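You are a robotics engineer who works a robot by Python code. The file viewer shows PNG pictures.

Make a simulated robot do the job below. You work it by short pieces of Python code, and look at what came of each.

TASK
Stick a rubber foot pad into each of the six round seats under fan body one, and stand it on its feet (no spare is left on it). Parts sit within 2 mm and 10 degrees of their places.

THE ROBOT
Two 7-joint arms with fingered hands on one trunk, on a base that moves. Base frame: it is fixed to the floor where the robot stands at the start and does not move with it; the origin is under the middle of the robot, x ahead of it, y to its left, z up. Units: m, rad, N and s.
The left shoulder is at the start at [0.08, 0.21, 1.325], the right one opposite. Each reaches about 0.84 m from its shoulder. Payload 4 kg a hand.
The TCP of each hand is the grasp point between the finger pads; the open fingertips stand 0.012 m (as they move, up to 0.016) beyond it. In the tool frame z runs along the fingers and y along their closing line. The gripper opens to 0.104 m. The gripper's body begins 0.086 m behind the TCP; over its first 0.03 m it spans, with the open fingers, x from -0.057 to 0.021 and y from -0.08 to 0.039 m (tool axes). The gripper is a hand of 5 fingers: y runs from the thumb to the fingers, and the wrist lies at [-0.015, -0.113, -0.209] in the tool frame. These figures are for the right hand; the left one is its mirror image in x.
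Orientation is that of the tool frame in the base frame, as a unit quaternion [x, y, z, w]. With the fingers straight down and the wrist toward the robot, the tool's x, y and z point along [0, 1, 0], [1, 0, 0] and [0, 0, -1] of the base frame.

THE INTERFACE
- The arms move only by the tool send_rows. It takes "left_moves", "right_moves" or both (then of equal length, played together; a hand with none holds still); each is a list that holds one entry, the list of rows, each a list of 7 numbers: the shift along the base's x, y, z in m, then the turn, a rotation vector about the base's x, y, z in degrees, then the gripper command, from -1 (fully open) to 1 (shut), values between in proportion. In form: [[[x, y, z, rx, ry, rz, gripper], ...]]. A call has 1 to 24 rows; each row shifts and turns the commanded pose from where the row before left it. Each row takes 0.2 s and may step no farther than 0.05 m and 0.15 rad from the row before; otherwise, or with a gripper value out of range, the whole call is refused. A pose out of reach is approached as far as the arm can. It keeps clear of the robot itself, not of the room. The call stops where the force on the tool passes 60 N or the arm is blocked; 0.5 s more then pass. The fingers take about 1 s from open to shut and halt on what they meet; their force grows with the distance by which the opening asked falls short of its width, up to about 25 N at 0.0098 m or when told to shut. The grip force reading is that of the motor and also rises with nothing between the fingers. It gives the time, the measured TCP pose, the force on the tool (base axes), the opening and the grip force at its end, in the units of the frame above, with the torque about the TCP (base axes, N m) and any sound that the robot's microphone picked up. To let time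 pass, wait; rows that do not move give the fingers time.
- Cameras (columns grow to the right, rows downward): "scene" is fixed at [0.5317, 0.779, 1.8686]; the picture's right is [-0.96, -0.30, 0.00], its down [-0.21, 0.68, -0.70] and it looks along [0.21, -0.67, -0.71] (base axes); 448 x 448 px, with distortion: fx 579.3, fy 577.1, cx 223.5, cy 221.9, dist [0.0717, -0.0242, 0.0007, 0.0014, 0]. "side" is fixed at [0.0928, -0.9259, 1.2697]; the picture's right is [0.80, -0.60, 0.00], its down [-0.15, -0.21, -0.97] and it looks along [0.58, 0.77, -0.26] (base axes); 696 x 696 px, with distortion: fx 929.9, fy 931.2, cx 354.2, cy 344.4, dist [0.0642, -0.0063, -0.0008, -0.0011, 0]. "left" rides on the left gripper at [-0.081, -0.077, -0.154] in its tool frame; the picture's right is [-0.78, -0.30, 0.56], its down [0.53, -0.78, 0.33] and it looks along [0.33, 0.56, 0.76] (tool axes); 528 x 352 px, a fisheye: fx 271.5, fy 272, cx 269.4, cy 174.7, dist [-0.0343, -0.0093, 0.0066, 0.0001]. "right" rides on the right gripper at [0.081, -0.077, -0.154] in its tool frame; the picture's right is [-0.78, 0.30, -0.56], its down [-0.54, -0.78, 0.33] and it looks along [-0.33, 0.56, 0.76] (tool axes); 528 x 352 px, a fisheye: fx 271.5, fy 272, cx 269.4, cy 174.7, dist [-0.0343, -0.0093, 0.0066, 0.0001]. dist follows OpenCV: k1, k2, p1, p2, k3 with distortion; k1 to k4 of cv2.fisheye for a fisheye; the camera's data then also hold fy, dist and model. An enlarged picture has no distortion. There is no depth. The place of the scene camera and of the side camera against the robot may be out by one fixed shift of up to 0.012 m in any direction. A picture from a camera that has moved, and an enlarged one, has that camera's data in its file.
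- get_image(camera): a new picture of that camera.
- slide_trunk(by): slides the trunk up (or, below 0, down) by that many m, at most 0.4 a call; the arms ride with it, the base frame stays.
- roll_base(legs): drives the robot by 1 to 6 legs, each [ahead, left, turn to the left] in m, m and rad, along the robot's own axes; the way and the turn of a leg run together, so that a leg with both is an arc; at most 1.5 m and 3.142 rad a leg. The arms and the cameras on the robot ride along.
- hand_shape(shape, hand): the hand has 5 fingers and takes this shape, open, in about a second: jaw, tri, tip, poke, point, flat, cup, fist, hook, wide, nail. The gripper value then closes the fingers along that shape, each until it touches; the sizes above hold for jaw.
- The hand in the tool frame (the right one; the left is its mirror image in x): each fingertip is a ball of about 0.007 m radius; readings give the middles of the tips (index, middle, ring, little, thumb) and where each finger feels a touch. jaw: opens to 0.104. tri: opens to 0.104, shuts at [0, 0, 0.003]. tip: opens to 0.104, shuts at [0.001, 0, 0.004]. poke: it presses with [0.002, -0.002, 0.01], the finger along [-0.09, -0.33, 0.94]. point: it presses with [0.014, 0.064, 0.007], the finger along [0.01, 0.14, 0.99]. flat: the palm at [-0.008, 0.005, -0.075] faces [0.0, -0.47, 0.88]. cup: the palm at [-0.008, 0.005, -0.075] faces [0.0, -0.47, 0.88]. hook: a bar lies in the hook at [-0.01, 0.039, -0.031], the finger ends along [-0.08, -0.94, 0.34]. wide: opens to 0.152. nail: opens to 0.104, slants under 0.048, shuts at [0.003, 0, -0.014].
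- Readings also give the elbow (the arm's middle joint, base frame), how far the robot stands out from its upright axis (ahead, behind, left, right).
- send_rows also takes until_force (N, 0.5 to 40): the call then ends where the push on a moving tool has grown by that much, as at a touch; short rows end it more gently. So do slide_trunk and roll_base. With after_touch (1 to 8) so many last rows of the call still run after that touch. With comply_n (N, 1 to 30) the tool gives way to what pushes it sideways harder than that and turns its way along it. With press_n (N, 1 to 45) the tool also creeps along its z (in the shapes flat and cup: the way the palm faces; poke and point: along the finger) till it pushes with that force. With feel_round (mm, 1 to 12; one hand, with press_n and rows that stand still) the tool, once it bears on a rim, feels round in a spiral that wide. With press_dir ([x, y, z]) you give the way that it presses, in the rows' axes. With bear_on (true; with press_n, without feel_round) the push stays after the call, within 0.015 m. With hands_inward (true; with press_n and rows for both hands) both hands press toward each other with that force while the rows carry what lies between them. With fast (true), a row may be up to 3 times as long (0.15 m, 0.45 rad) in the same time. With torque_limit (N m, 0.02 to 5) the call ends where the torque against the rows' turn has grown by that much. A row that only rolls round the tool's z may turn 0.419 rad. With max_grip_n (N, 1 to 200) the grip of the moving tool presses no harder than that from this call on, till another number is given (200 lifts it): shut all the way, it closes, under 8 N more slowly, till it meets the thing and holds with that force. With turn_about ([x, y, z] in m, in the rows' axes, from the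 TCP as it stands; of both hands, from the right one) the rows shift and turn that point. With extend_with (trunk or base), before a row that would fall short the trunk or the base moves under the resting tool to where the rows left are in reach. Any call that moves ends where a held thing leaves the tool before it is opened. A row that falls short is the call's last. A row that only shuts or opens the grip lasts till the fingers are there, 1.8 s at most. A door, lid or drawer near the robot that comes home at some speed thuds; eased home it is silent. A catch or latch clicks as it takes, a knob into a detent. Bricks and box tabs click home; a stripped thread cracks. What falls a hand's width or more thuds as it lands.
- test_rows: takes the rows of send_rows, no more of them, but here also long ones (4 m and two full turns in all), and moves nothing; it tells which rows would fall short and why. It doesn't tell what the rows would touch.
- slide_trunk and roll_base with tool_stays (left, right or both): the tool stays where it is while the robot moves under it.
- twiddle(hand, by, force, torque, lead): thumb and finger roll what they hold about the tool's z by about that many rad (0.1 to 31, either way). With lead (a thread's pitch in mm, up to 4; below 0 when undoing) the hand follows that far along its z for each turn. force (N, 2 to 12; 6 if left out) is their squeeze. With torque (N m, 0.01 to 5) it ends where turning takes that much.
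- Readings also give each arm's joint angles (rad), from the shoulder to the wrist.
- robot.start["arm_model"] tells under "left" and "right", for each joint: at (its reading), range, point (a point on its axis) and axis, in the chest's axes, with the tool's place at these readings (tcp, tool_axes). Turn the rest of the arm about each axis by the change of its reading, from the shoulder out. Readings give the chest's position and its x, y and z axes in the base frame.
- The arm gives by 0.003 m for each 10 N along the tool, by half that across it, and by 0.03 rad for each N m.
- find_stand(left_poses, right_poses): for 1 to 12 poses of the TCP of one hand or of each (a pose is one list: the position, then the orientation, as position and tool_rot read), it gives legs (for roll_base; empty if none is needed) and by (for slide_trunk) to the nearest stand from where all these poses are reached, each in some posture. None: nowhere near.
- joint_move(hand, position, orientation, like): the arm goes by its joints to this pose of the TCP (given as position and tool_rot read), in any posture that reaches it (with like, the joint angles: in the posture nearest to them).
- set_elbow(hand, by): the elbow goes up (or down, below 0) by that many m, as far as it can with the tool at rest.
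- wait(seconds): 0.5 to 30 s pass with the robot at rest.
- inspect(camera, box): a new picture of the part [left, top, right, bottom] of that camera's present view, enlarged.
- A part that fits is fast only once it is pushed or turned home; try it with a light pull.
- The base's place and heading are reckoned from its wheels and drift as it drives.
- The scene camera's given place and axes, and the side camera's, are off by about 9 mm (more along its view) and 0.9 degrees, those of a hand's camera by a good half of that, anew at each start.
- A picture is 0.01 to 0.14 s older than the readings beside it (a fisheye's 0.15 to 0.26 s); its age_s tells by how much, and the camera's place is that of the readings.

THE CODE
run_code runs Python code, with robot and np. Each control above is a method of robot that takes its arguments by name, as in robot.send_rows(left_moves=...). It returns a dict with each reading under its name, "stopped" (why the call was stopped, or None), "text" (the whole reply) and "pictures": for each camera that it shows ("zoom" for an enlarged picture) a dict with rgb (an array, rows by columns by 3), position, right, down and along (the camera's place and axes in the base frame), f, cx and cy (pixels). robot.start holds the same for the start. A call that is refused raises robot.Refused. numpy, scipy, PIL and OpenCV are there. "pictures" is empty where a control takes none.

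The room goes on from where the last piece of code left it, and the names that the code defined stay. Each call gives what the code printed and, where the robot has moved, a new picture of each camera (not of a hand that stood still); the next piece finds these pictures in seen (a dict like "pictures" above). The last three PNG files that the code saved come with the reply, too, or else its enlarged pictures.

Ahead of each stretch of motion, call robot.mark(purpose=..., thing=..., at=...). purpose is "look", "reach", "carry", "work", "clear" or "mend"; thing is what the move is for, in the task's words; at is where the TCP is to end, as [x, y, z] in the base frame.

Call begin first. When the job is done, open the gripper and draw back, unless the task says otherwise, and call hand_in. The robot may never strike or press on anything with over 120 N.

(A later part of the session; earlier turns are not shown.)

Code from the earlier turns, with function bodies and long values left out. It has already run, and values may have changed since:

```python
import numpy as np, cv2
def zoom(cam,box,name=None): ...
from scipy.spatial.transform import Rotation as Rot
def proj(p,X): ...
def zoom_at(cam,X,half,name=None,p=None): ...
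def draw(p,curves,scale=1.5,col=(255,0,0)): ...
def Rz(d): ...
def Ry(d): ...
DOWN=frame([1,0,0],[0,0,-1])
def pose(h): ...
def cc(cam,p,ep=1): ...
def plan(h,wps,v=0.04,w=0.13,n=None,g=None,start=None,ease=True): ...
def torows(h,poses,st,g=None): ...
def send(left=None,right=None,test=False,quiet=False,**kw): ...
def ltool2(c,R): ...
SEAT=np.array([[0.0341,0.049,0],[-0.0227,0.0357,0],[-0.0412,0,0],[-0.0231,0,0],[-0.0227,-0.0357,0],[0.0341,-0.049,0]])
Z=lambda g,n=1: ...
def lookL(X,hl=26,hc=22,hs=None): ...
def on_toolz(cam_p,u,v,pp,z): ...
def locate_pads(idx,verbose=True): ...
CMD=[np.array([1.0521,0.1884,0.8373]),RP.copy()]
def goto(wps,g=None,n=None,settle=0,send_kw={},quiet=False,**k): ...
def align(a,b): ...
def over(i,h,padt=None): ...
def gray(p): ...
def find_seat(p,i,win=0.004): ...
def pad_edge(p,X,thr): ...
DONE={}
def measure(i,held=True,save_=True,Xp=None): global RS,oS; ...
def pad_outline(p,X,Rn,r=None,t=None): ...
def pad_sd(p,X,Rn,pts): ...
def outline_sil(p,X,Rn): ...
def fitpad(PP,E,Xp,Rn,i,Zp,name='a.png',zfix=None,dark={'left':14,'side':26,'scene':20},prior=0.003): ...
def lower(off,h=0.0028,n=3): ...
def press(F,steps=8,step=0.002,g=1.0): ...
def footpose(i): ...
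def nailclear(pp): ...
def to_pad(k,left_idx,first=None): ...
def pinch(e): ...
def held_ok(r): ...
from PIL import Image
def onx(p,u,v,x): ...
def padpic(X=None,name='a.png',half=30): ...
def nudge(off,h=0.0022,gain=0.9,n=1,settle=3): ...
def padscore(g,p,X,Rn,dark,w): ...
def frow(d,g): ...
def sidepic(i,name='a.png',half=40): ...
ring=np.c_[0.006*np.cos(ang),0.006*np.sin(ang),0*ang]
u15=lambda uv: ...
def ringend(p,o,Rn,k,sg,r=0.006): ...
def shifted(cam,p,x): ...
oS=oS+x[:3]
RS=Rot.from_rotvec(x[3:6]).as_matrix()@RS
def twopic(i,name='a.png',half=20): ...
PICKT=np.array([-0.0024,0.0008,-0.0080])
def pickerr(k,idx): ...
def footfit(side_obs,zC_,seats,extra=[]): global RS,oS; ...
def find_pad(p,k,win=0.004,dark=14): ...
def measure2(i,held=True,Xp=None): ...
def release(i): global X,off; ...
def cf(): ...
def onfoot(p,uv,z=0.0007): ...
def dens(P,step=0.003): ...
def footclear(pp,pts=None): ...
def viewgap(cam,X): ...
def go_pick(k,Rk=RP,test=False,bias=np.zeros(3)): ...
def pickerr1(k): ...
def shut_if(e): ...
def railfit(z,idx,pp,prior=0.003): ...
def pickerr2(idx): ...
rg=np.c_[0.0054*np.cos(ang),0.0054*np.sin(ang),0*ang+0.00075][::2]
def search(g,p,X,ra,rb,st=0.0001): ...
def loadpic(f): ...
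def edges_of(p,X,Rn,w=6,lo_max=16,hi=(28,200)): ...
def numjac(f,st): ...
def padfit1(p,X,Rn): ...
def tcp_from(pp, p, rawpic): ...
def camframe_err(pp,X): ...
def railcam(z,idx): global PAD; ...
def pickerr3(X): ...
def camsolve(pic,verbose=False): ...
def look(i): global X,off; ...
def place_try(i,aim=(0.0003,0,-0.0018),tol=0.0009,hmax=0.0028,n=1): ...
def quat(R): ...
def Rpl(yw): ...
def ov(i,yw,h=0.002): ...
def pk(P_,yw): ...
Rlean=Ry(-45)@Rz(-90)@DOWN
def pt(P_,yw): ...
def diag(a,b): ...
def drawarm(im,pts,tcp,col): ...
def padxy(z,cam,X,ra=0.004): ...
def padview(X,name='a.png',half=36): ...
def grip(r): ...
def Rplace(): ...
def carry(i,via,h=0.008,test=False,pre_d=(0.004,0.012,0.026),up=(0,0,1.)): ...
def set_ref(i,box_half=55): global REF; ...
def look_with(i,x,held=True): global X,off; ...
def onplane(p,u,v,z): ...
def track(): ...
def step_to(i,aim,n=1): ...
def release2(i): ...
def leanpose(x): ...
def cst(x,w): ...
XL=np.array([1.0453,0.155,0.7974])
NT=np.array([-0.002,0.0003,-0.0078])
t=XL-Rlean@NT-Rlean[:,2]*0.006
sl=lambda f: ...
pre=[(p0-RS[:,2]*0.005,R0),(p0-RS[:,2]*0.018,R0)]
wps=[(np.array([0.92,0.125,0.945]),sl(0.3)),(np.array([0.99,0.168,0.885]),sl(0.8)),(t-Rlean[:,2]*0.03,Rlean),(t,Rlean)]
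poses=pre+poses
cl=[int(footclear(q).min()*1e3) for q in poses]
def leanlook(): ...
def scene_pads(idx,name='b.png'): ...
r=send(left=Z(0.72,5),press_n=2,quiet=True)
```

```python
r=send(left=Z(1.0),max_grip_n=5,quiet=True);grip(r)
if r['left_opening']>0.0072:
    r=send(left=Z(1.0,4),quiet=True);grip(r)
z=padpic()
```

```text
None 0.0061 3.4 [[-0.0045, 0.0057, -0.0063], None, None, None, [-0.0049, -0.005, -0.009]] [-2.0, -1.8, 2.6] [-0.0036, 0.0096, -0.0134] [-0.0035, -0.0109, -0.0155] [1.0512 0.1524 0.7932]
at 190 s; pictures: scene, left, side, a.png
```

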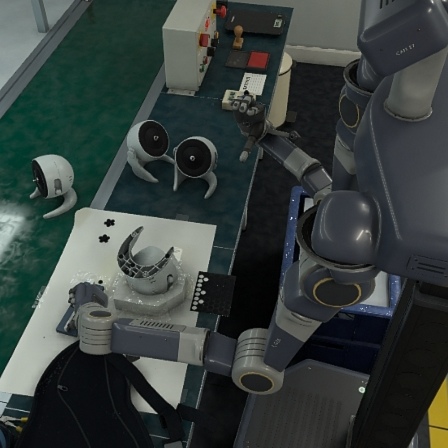

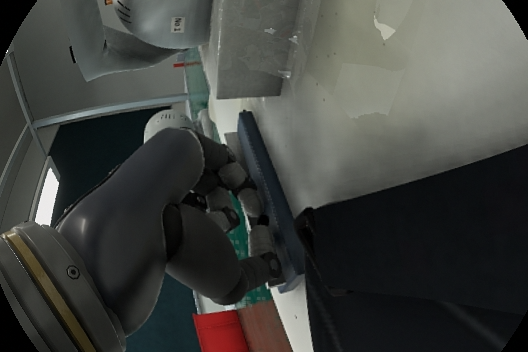

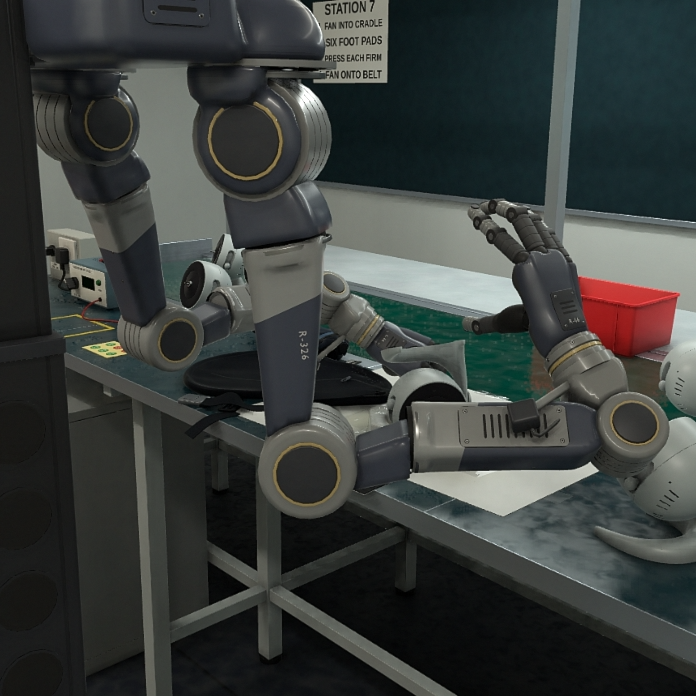

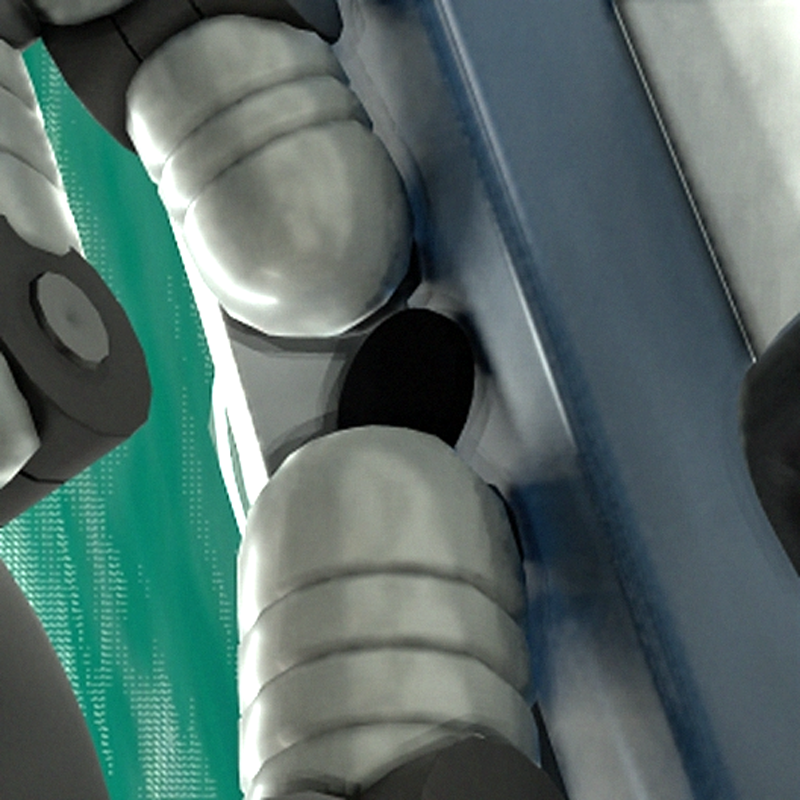

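```python
zl_=Rlean[:,2]
r=send(left=[[*(-zl_*s_),0,0,0,1] for s_ in(0.001,0.0015,0.0025)]+Z(1,3),quiet=True);grip(r);print(r['left_mean force'])
z=padpic()
```

```text
None 0.0035 4.3 [[-0.0039, 0.0031, -0.0057], None, None, None, [-0.0067, -0.0086, -0.0074]] [-0.8, 0.2, 0.3] [-0.004, 0.0081, -0.0121] [-0.0023, -0.0118, -0.0152] [1.0494 0.1548 0.7952]
[-0.06, 0.36, 0.22]
at 191 s; pictures: scene, side, a.png
```

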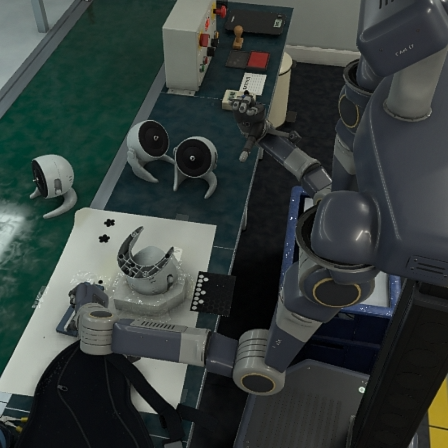

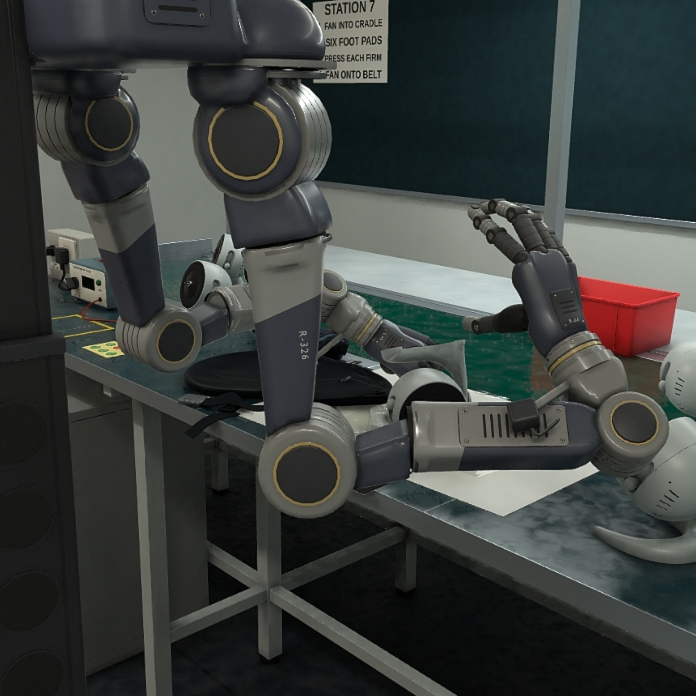

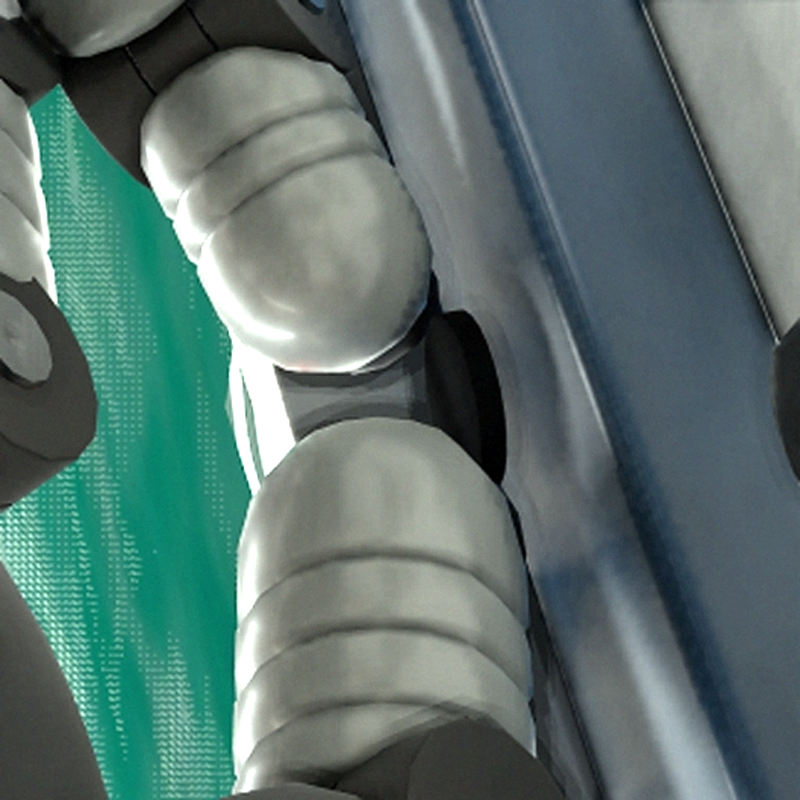

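```python
rawL=cc('left',robot.get_image(camera='left')['pictures']['left']);z=zoom_at('left',[1.042,0.157,0.794],36,None,rawL);p=cc('left',z)
q=dict(p);q['rgb']=np.clip((z['rgb']/255.0)**0.55*380,0,255).astype(np.uint8)
line=lambda x,z_:np.c_[np.full(30,x),np.linspace(0.13,0.19,30),np.full(30,z_)]
Image.fromarray(draw(q,[line(1.0497,0.805),line(1.0497,0.793),line(1.0295,0.793),line(1.0295,0.781),np.array([1.042,0.157,0.7938])+rg],scale=2.0)).save('a.png')
```

```text
at 191 s; pictures: a.png
```

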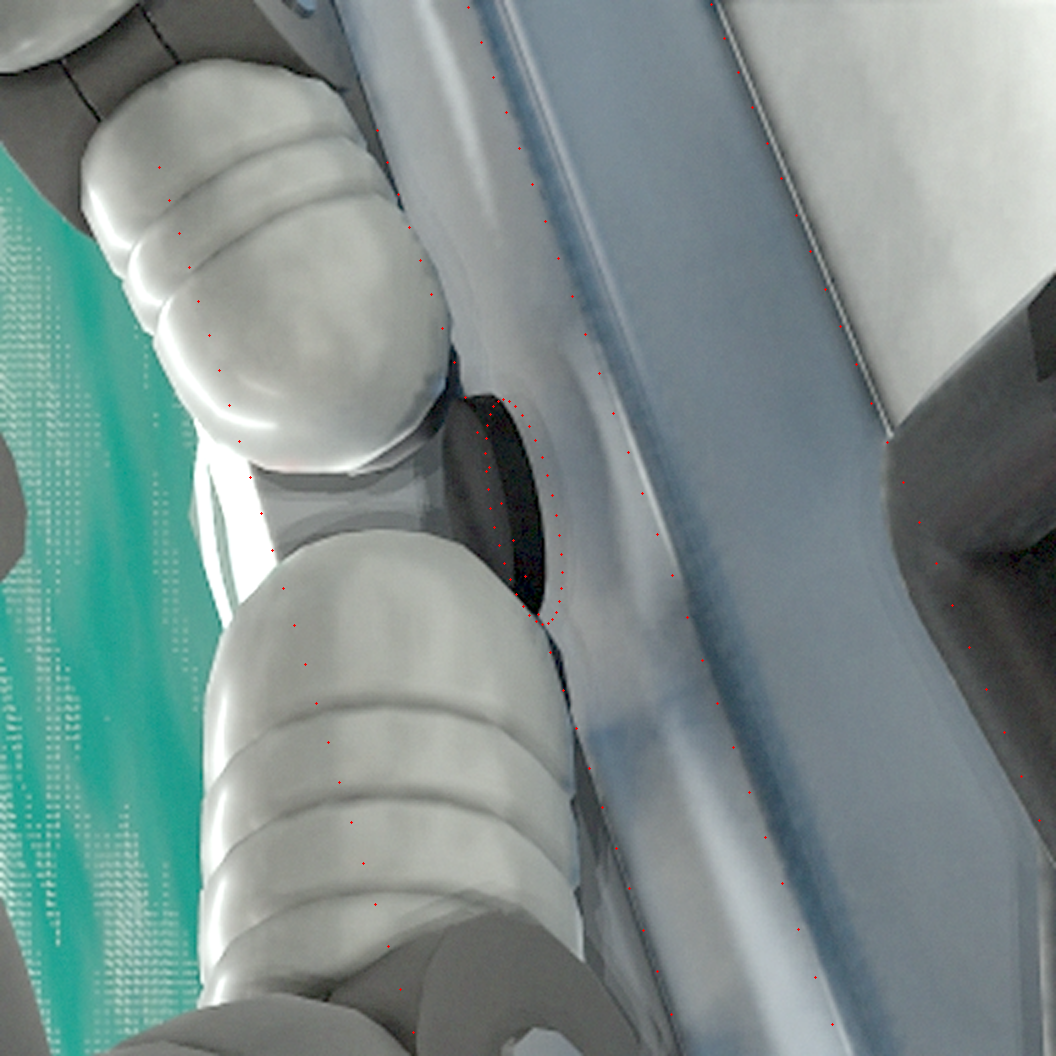

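```python
r=send(left=[[-0.0015,0,0,0,0,0,1]]+Z(1,1)+Z(0.72,3),quiet=True);grip(r)
CMD[0]=pose('left')[0].copy()
rawL=cc('left',robot.get_image(camera='left')['pictures']['left']);z=zoom_at('left',[1.042,0.157,0.794],36,None,rawL);p=cc('left',z)
q=dict(p);q['rgb']=np.clip((z['rgb']/255.0)**0.55*380,0,255).astype(np.uint8)
Image.fromarray(draw(q,[line(1.0497,0.805),line(1.0497,0.793),line(1.0295,0.793),line(1.0295,0.781),np.array([1.040,0.157,0.7938])+rg],scale=2.0)).save('a.png')
```

```text
None 0.014 0.0 None [0.4, -0.6, -0.1] [-0.0029, 0.015, -0.0135] [-0.0024, -0.0152, -0.0154] [1.046  0.1553 0.7952]
at 193 s; pictures: scene, left, side, a.png
```

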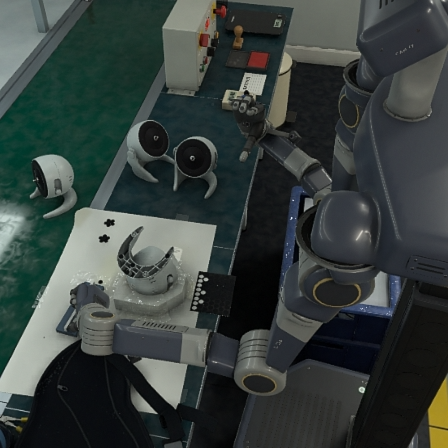

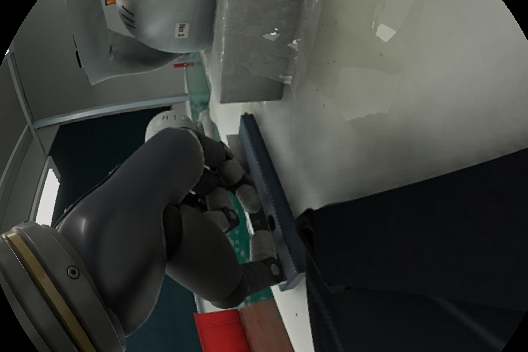

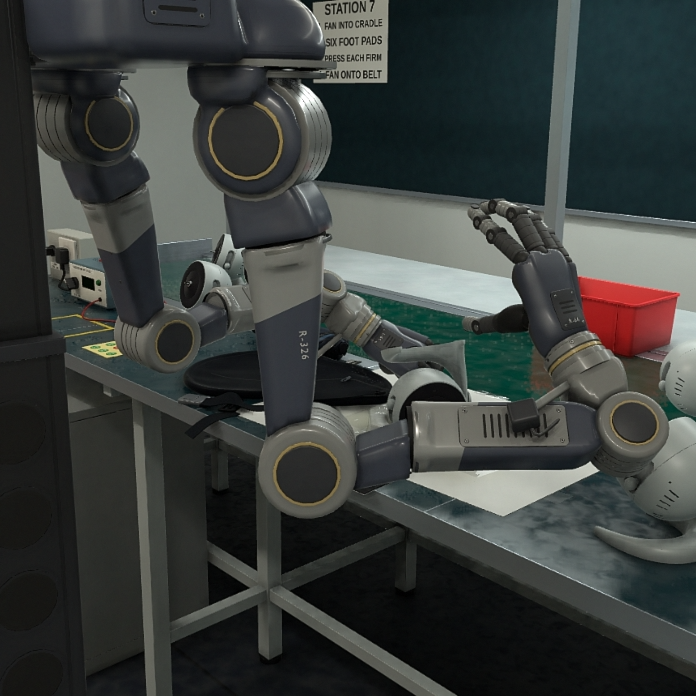

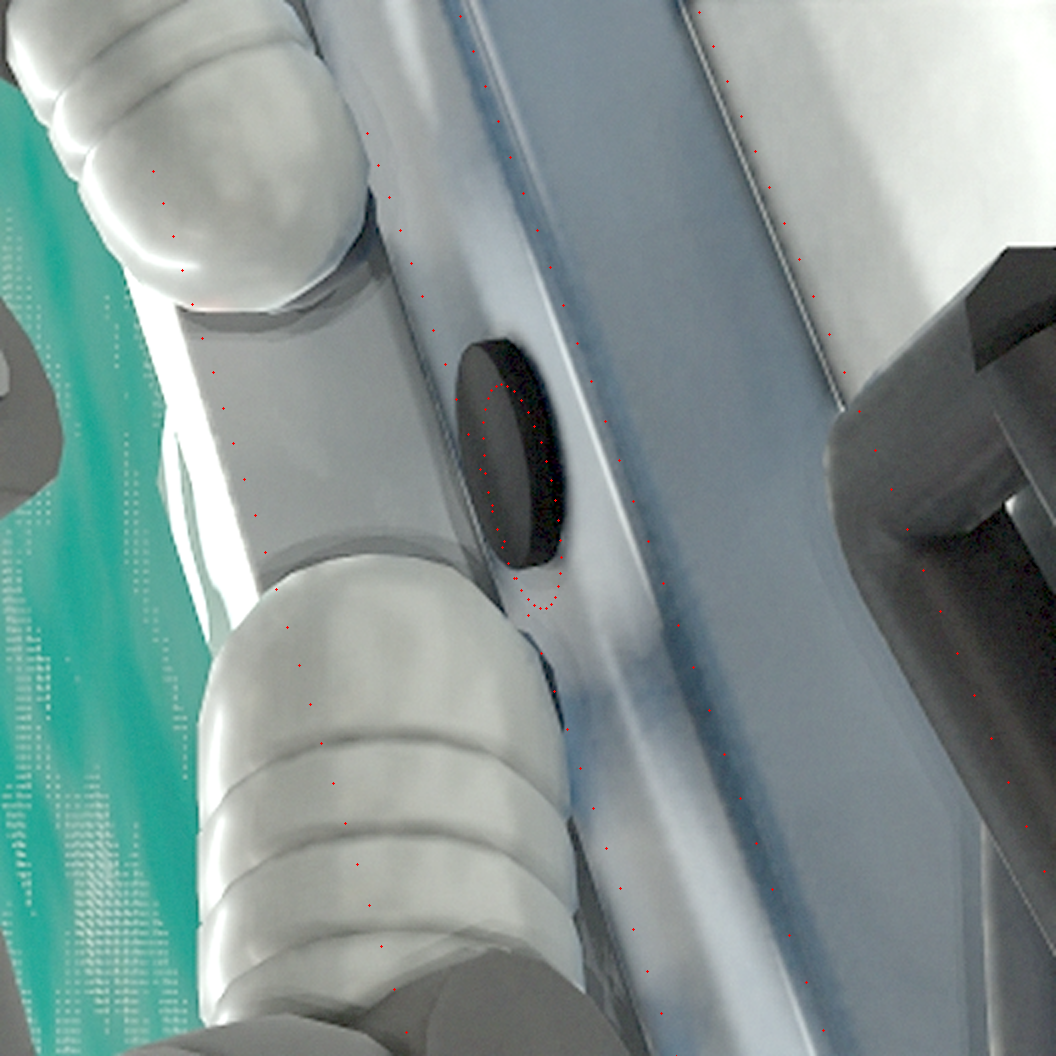

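```python
XF=np.array([1.039,0.1555,0.7938])
R88=Rz(-88)@DOWN
t=XF+[0,0,0.0045]-R88@np.array([-0.0018,0.0005,-0.0072])
p0=CMD[0].copy();pin=p0+Rlean@NT
sl=lambda f:Rot.from_rotvec(f*Rot.from_matrix(R88@Rlean.T).as_rotvec()).as_matrix()@Rlean
poses=[]
for f,(dx,dz) in zip((0.06,0.2,0.36,0.52,0.68,0.84,0.96,1.0),((-.001,.002),(-.002,.004),(-.002,.005),(-.002,.005),(-.001,.005),(0,.004),(0,.003),(0,0))):
    R_=sl(f);pinq=pin+(t+R88@NT-pin)*f+[dx,0,dz];poses.append((pinq-R_@NT,R_))
print(np.round(pin,4),np.round([q[0]+q[1]@NT for q in poses],4))
rows=torows('left',poses,(p0,Rlean),0.72)
tt=robot.test_rows(left_moves=[rows])['text'];print(tt)
if tt.startswith('every'):
    r=send(left=rows+Z(0.72,3),quiet=True);CMD[0],CMD[1]=poses[-1];grip(r);print(np.round((pose('left')[0]-CMD[0])*1e3,1))
    def flatlook(X_):
        raw,z,zs=padview(X_);Xs,sc_=padxy(z,'left',X_,0.005);v=camframe_err(raw,Xs)+PICKT-[-0.0013,0.0019,0.0006]
        print('score',round(sc_,2),np.round(Xs,4),'pad in tool',np.round(v*1e3,1));return v
    v=flatlook(XF)
```

```text
[1.0391 0.155  0.7993] [[1.0381 0.155  0.8013]
 [1.037  0.1551 0.8032]
 [1.037  0.1552 0.8042]
 [1.0369 0.1554 0.8041]
 [1.0379 0.1555 0.804 ]
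 [1.0388 0.1556 0.803 ]
 [1.0388 0.1557 0.8019]
 [1.0388 0.1557 0.7989]]
every row is in reach
left fingertips at the last pose, as now bent (base frame): [[1.04, 0.139, 0.805], [1.05, 0.159, 0.839], [1.067, 0.161, 0.85], [1.078, 0.164, 0.854], [1.04, 0.169, 0.807]]
None 0.0149 0.1 [[0.0045, 0.0316, -0.0149], None, None, None, None] [-1.3, 1.2, 1.8] [-0.0035, 0.0152, -0.0147] [-0.0024, -0.0152, -0.0154] [1.0427 0.1553 0.792 ]
[ 1.9 -0.8  0.9]
score 0.58 [1.039  0.1563 0.7938] pad in tool [-4.5 -1.4 -0.9]
at 196 s; pictures: scene, left, side, a.png
```

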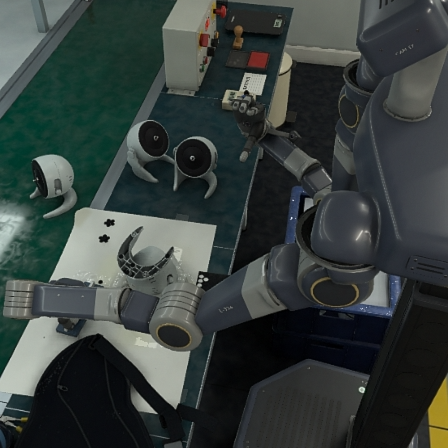

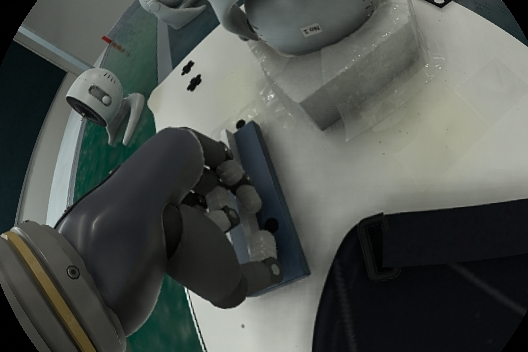

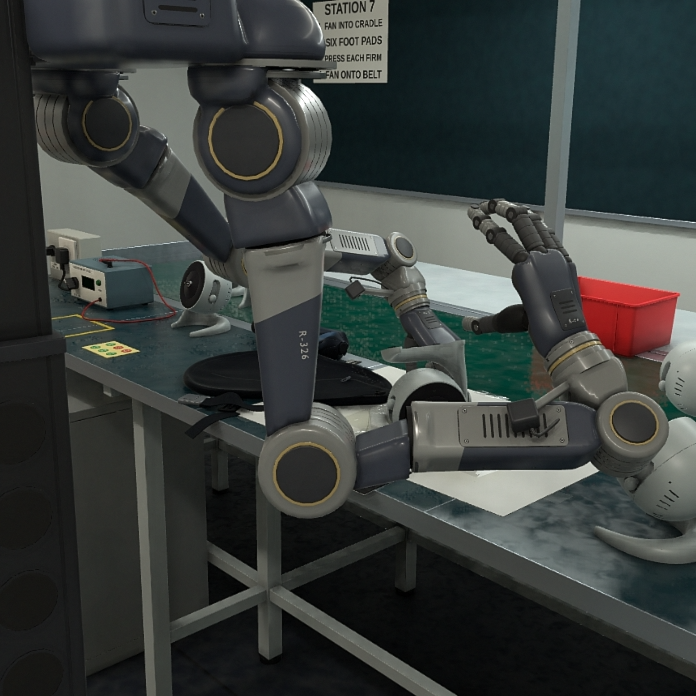

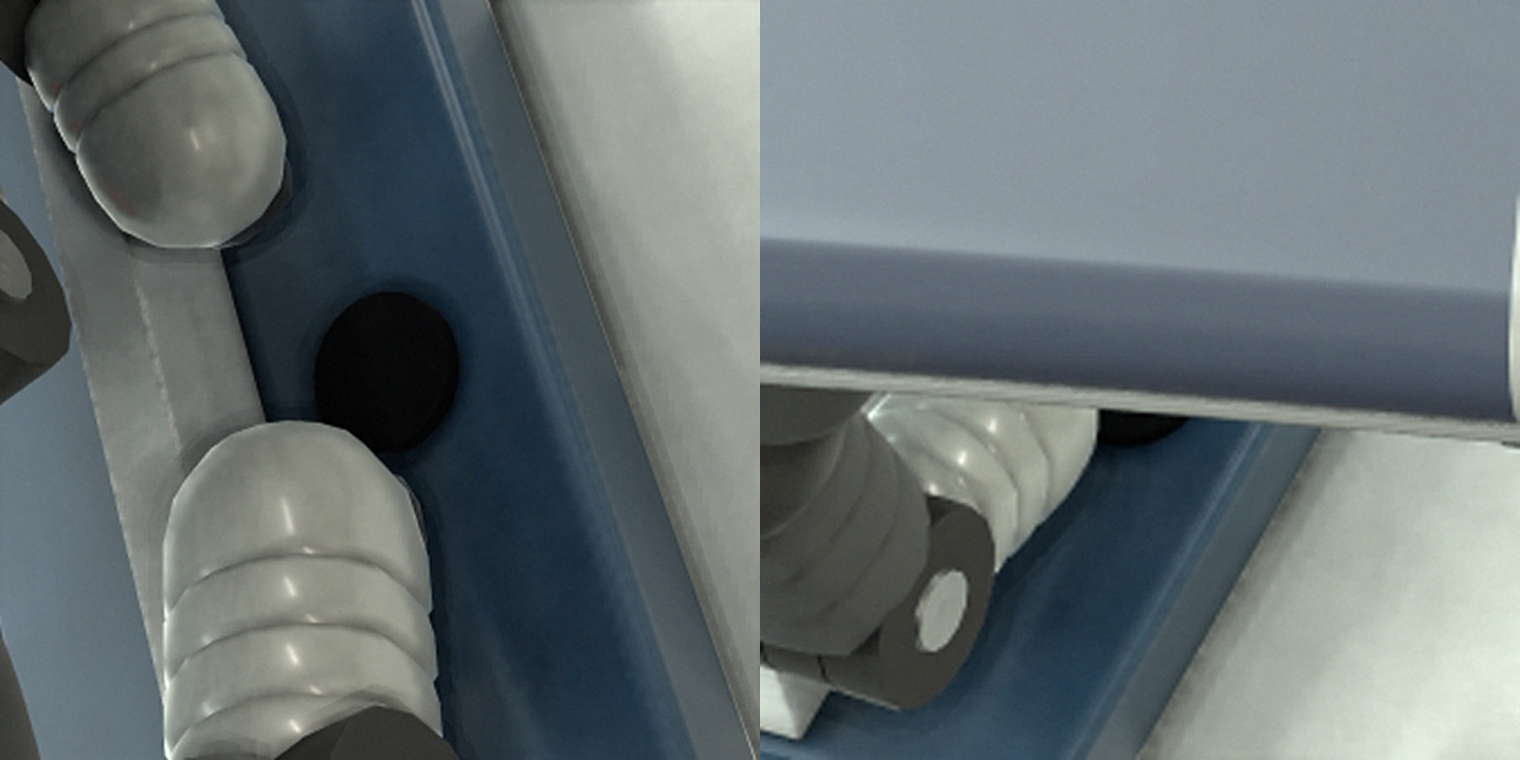

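```python
r=goto([(CMD[0]+R88@np.array([-0.003,-0.0008,0]),R88),(CMD[0]+R88@np.array([-0.003,-0.0016,0.004]),R88)],n=3,g=0.72,settle=2,quiet=True);grip(r)
XF=np.array([1.039,0.1563,0.7938]);v=flatlook(XF)
```

```text
None 0.0146 0.0 None [0.1, -0.1, -0.9] [-0.0036, 0.0147, -0.0138] [-0.0024, -0.0152, -0.0154] [1.04   0.1572 0.7885]
score 0.55 [1.0378 0.1564 0.7938] pad in tool [-2.2 -0.  -6.2]
at 197 s; pictures: scene, left, side, a.png
```

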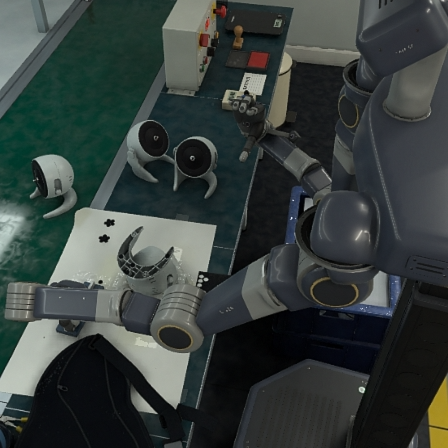

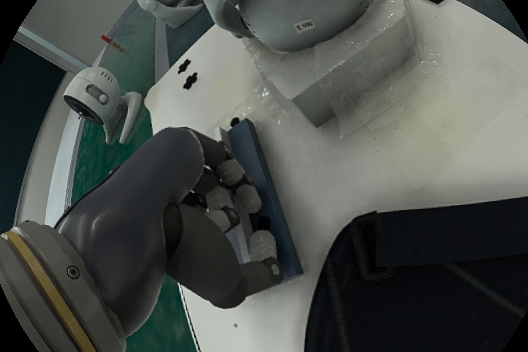

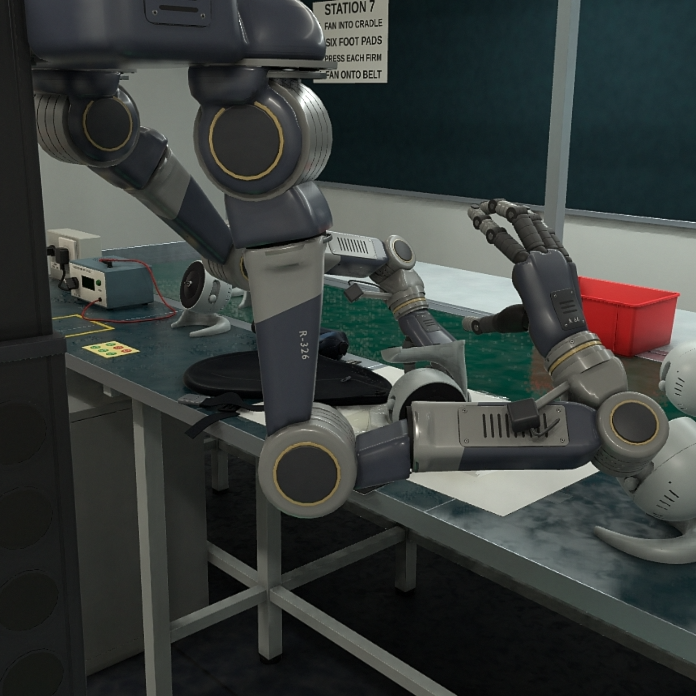

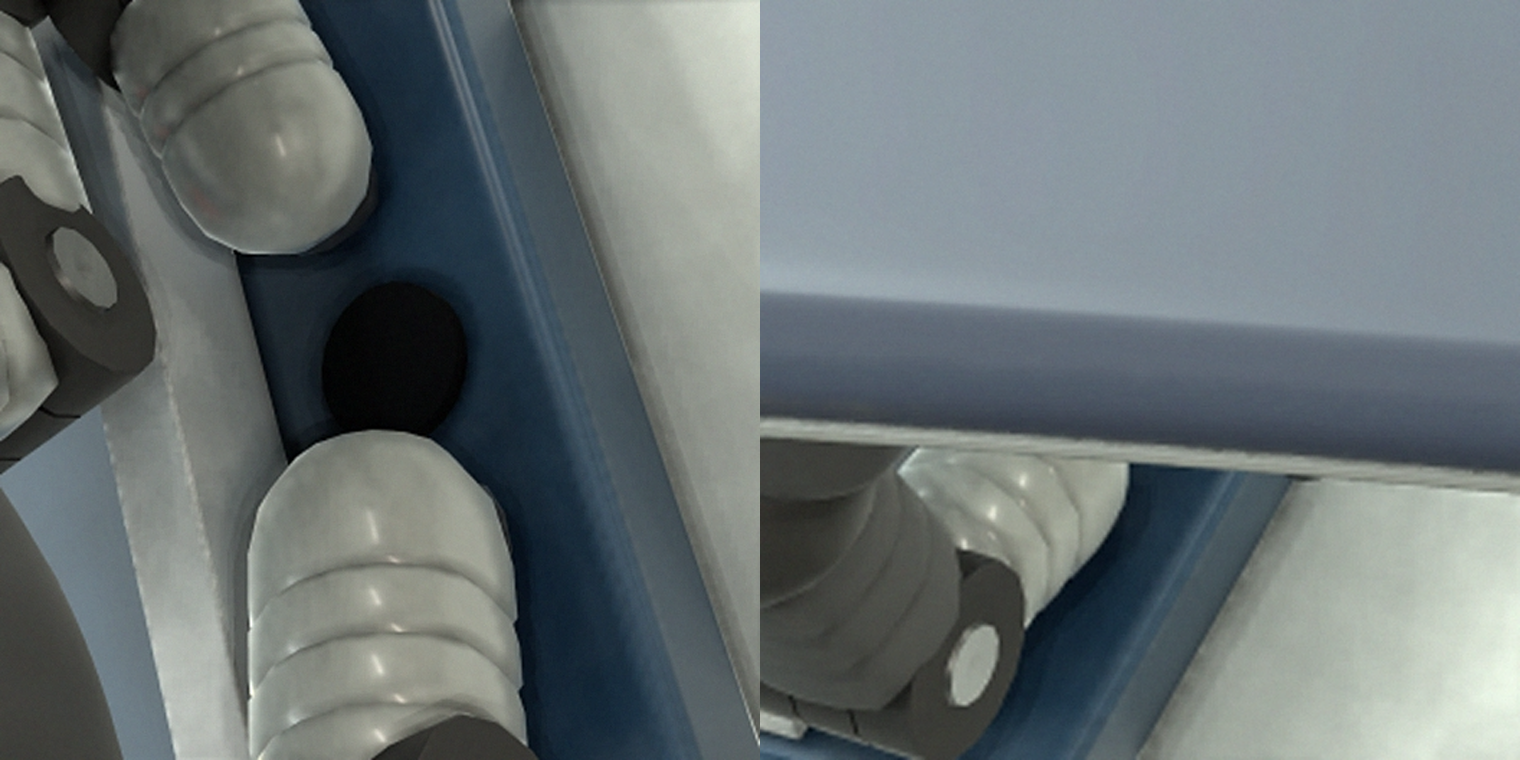

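```python
r=send(left=Z(0.78,5),press_n=3,quiet=True);grip(r);v=flatlook(XF)
t_=r.get('left_touch')
if t_ and t_[0] and t_[4] and -0.0032<v[0]<-0.0003:
    r=send(left=Z(1.0,7),max_grip_n=5,press_n=3,quiet=True);grip(r);z=padpic(name='b.png')
```

```text
None 0.011 0.1 [[-0.006, 0.0161, -0.0072], None, None, None, [-0.0013, -0.0101, -0.0074]] [-2.2, 0.5, 6.0] [-0.003, 0.0115, -0.0142] [-0.0026, -0.0128, -0.0148] [1.0407 0.1573 0.7859]
score 0.36 [1.0386 0.1566 0.7938] pad in tool [-2.  -0.  -8.7]
None 0.0051 4.8 [[-0.0062, 0.009, -0.0068], None, None, None, [-0.0058, -0.0057, -0.0079]] [0.3, -1.9, 4.0] [-0.0038, 0.0092, -0.0136] [-0.0027, -0.0114, -0.0143] [1.0414 0.1549 0.7864]
at 200 s; pictures: scene, left, side, a.png, b.png
```

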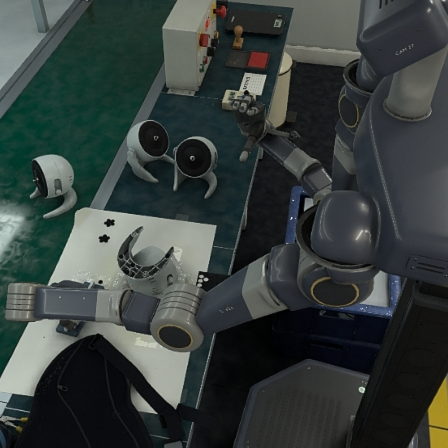

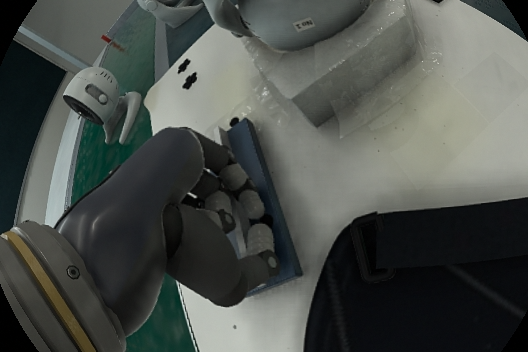

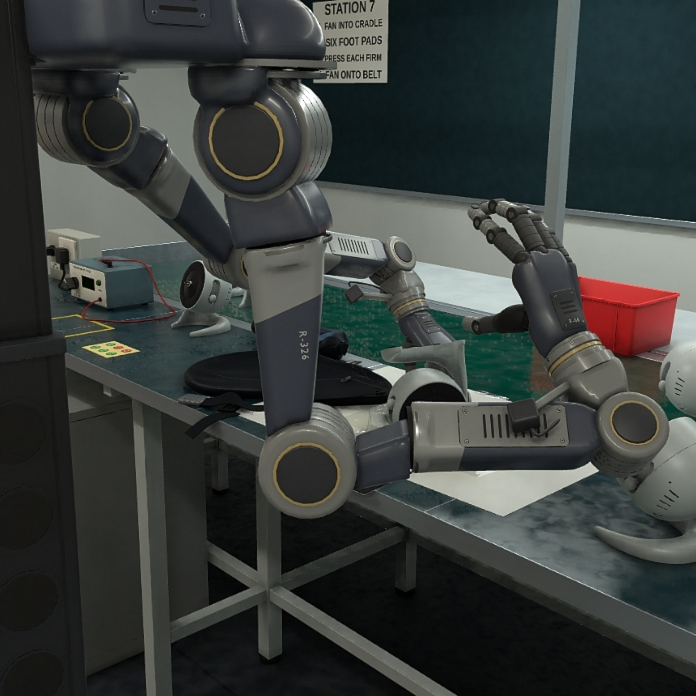

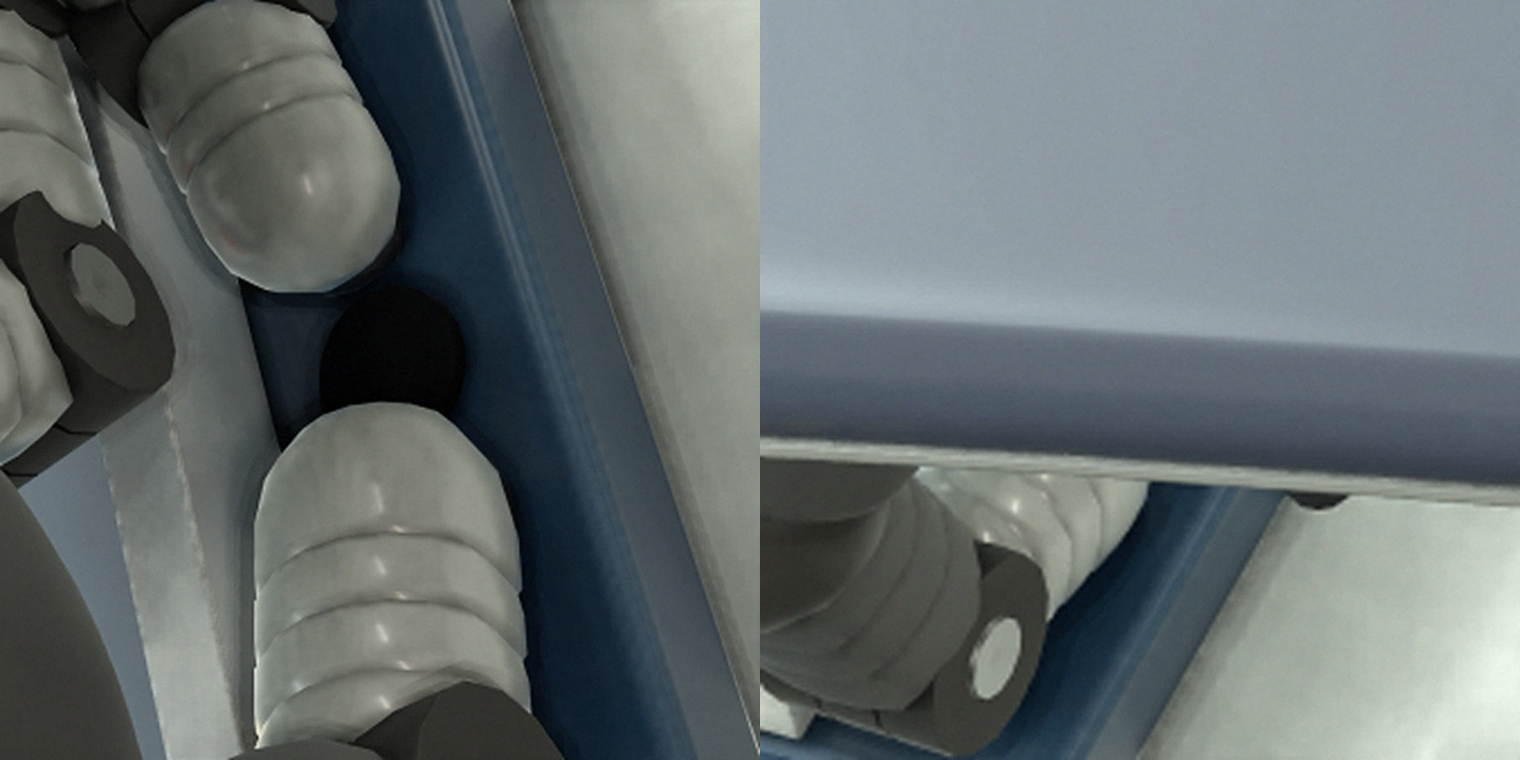

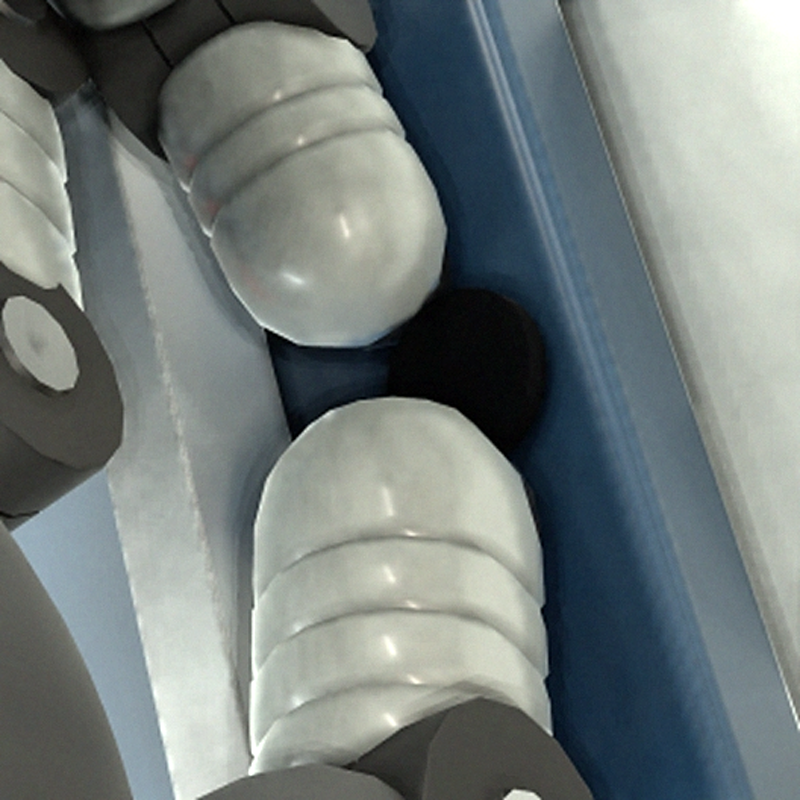

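```python
r=send(left=Z(0.76,2)+[[0,0,0.0035,0,0,0,0.76],[-0.005,0,0,0,0,0,0.76]]+Z(0.76,3),quiet=True);grip(r)
XF=np.array([1.035,0.156,0.7938]);v=flatlook(XF)
```

```text
None 0.0131 0.1 None [0.0, -0.5, -0.4] [-0.0029, 0.014, -0.0136] [-0.0028, -0.0146, -0.0149] [1.0331 0.158  0.7893]
score 0.4 [1.0344 0.1563 0.7938] pad in tool [ 1.  -0.3 -4.9]
at 203 s; pictures: scene, left, side, a.png
```

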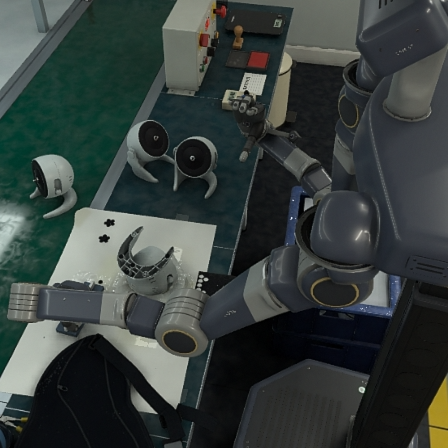

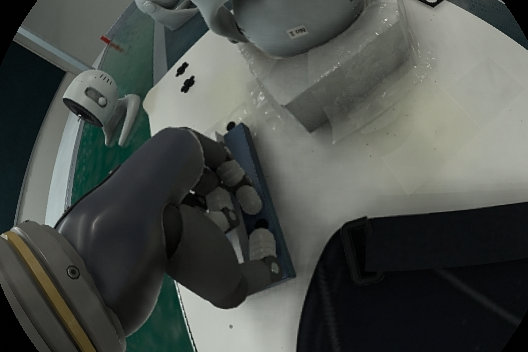

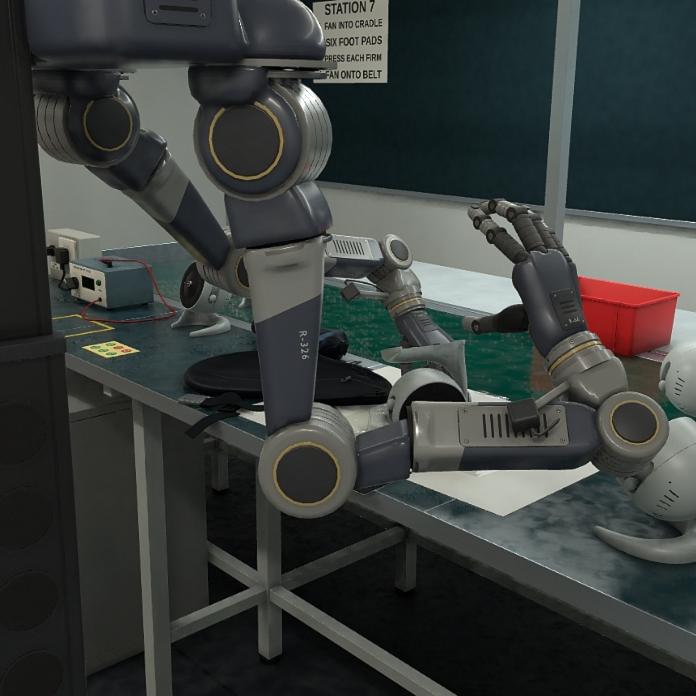

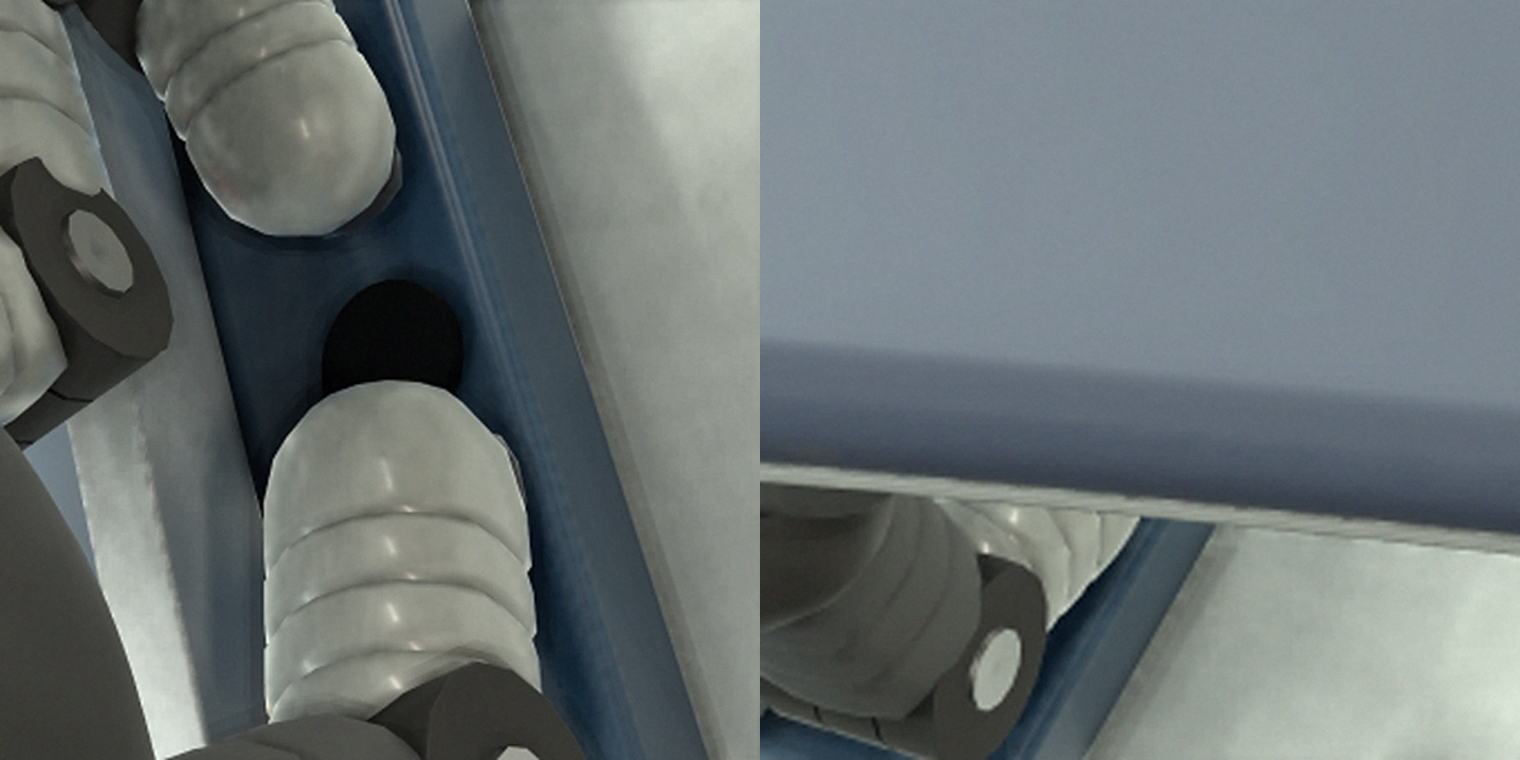

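```python
def atdepth(v,z_=-0.0079):
    c=np.array([-0.081,-0.077,-0.154]);return c+(v-c)*(z_-c[2])/(v[2]-c[2])
r=send(left=[[*(R88@np.array([0.0012,-0.0011,0.0012])),0,0,0,0.76]]+Z(0.76,1),quiet=True)
r=send(left=Z(0.76,4),press_n=3,quiet=True);grip(r)
r=send(left=Z(0.76,2),press_n=3,quiet=True);grip(r)
v=atdepth(flatlook(XF));print(np.round(v*1e3,1))
```

```text
None 0.013 0.0 [[-0.0067, 0.0173, -0.0069], None, None, None, None] [-0.1, -0.1, 3.6] [-0.0033, 0.013, -0.0142] [-0.0028, -0.0146, -0.0149] [1.0359 0.1581 0.7857]
None 0.013 0.0 [[-0.0056, 0.0155, -0.007], None, None, None, None] [-1.4, -0.2, 4.1] [-0.0033, 0.013, -0.0142] [-0.0028, -0.0146, -0.0149] [1.0361 0.1581 0.7859]
score 0.47 [1.0362 0.1555 0.7938] pad in tool [-0.9  0.5 -7. ]
[-1.4  0.  -7.9]
at 205 s; pictures: scene, left, side, a.png
```

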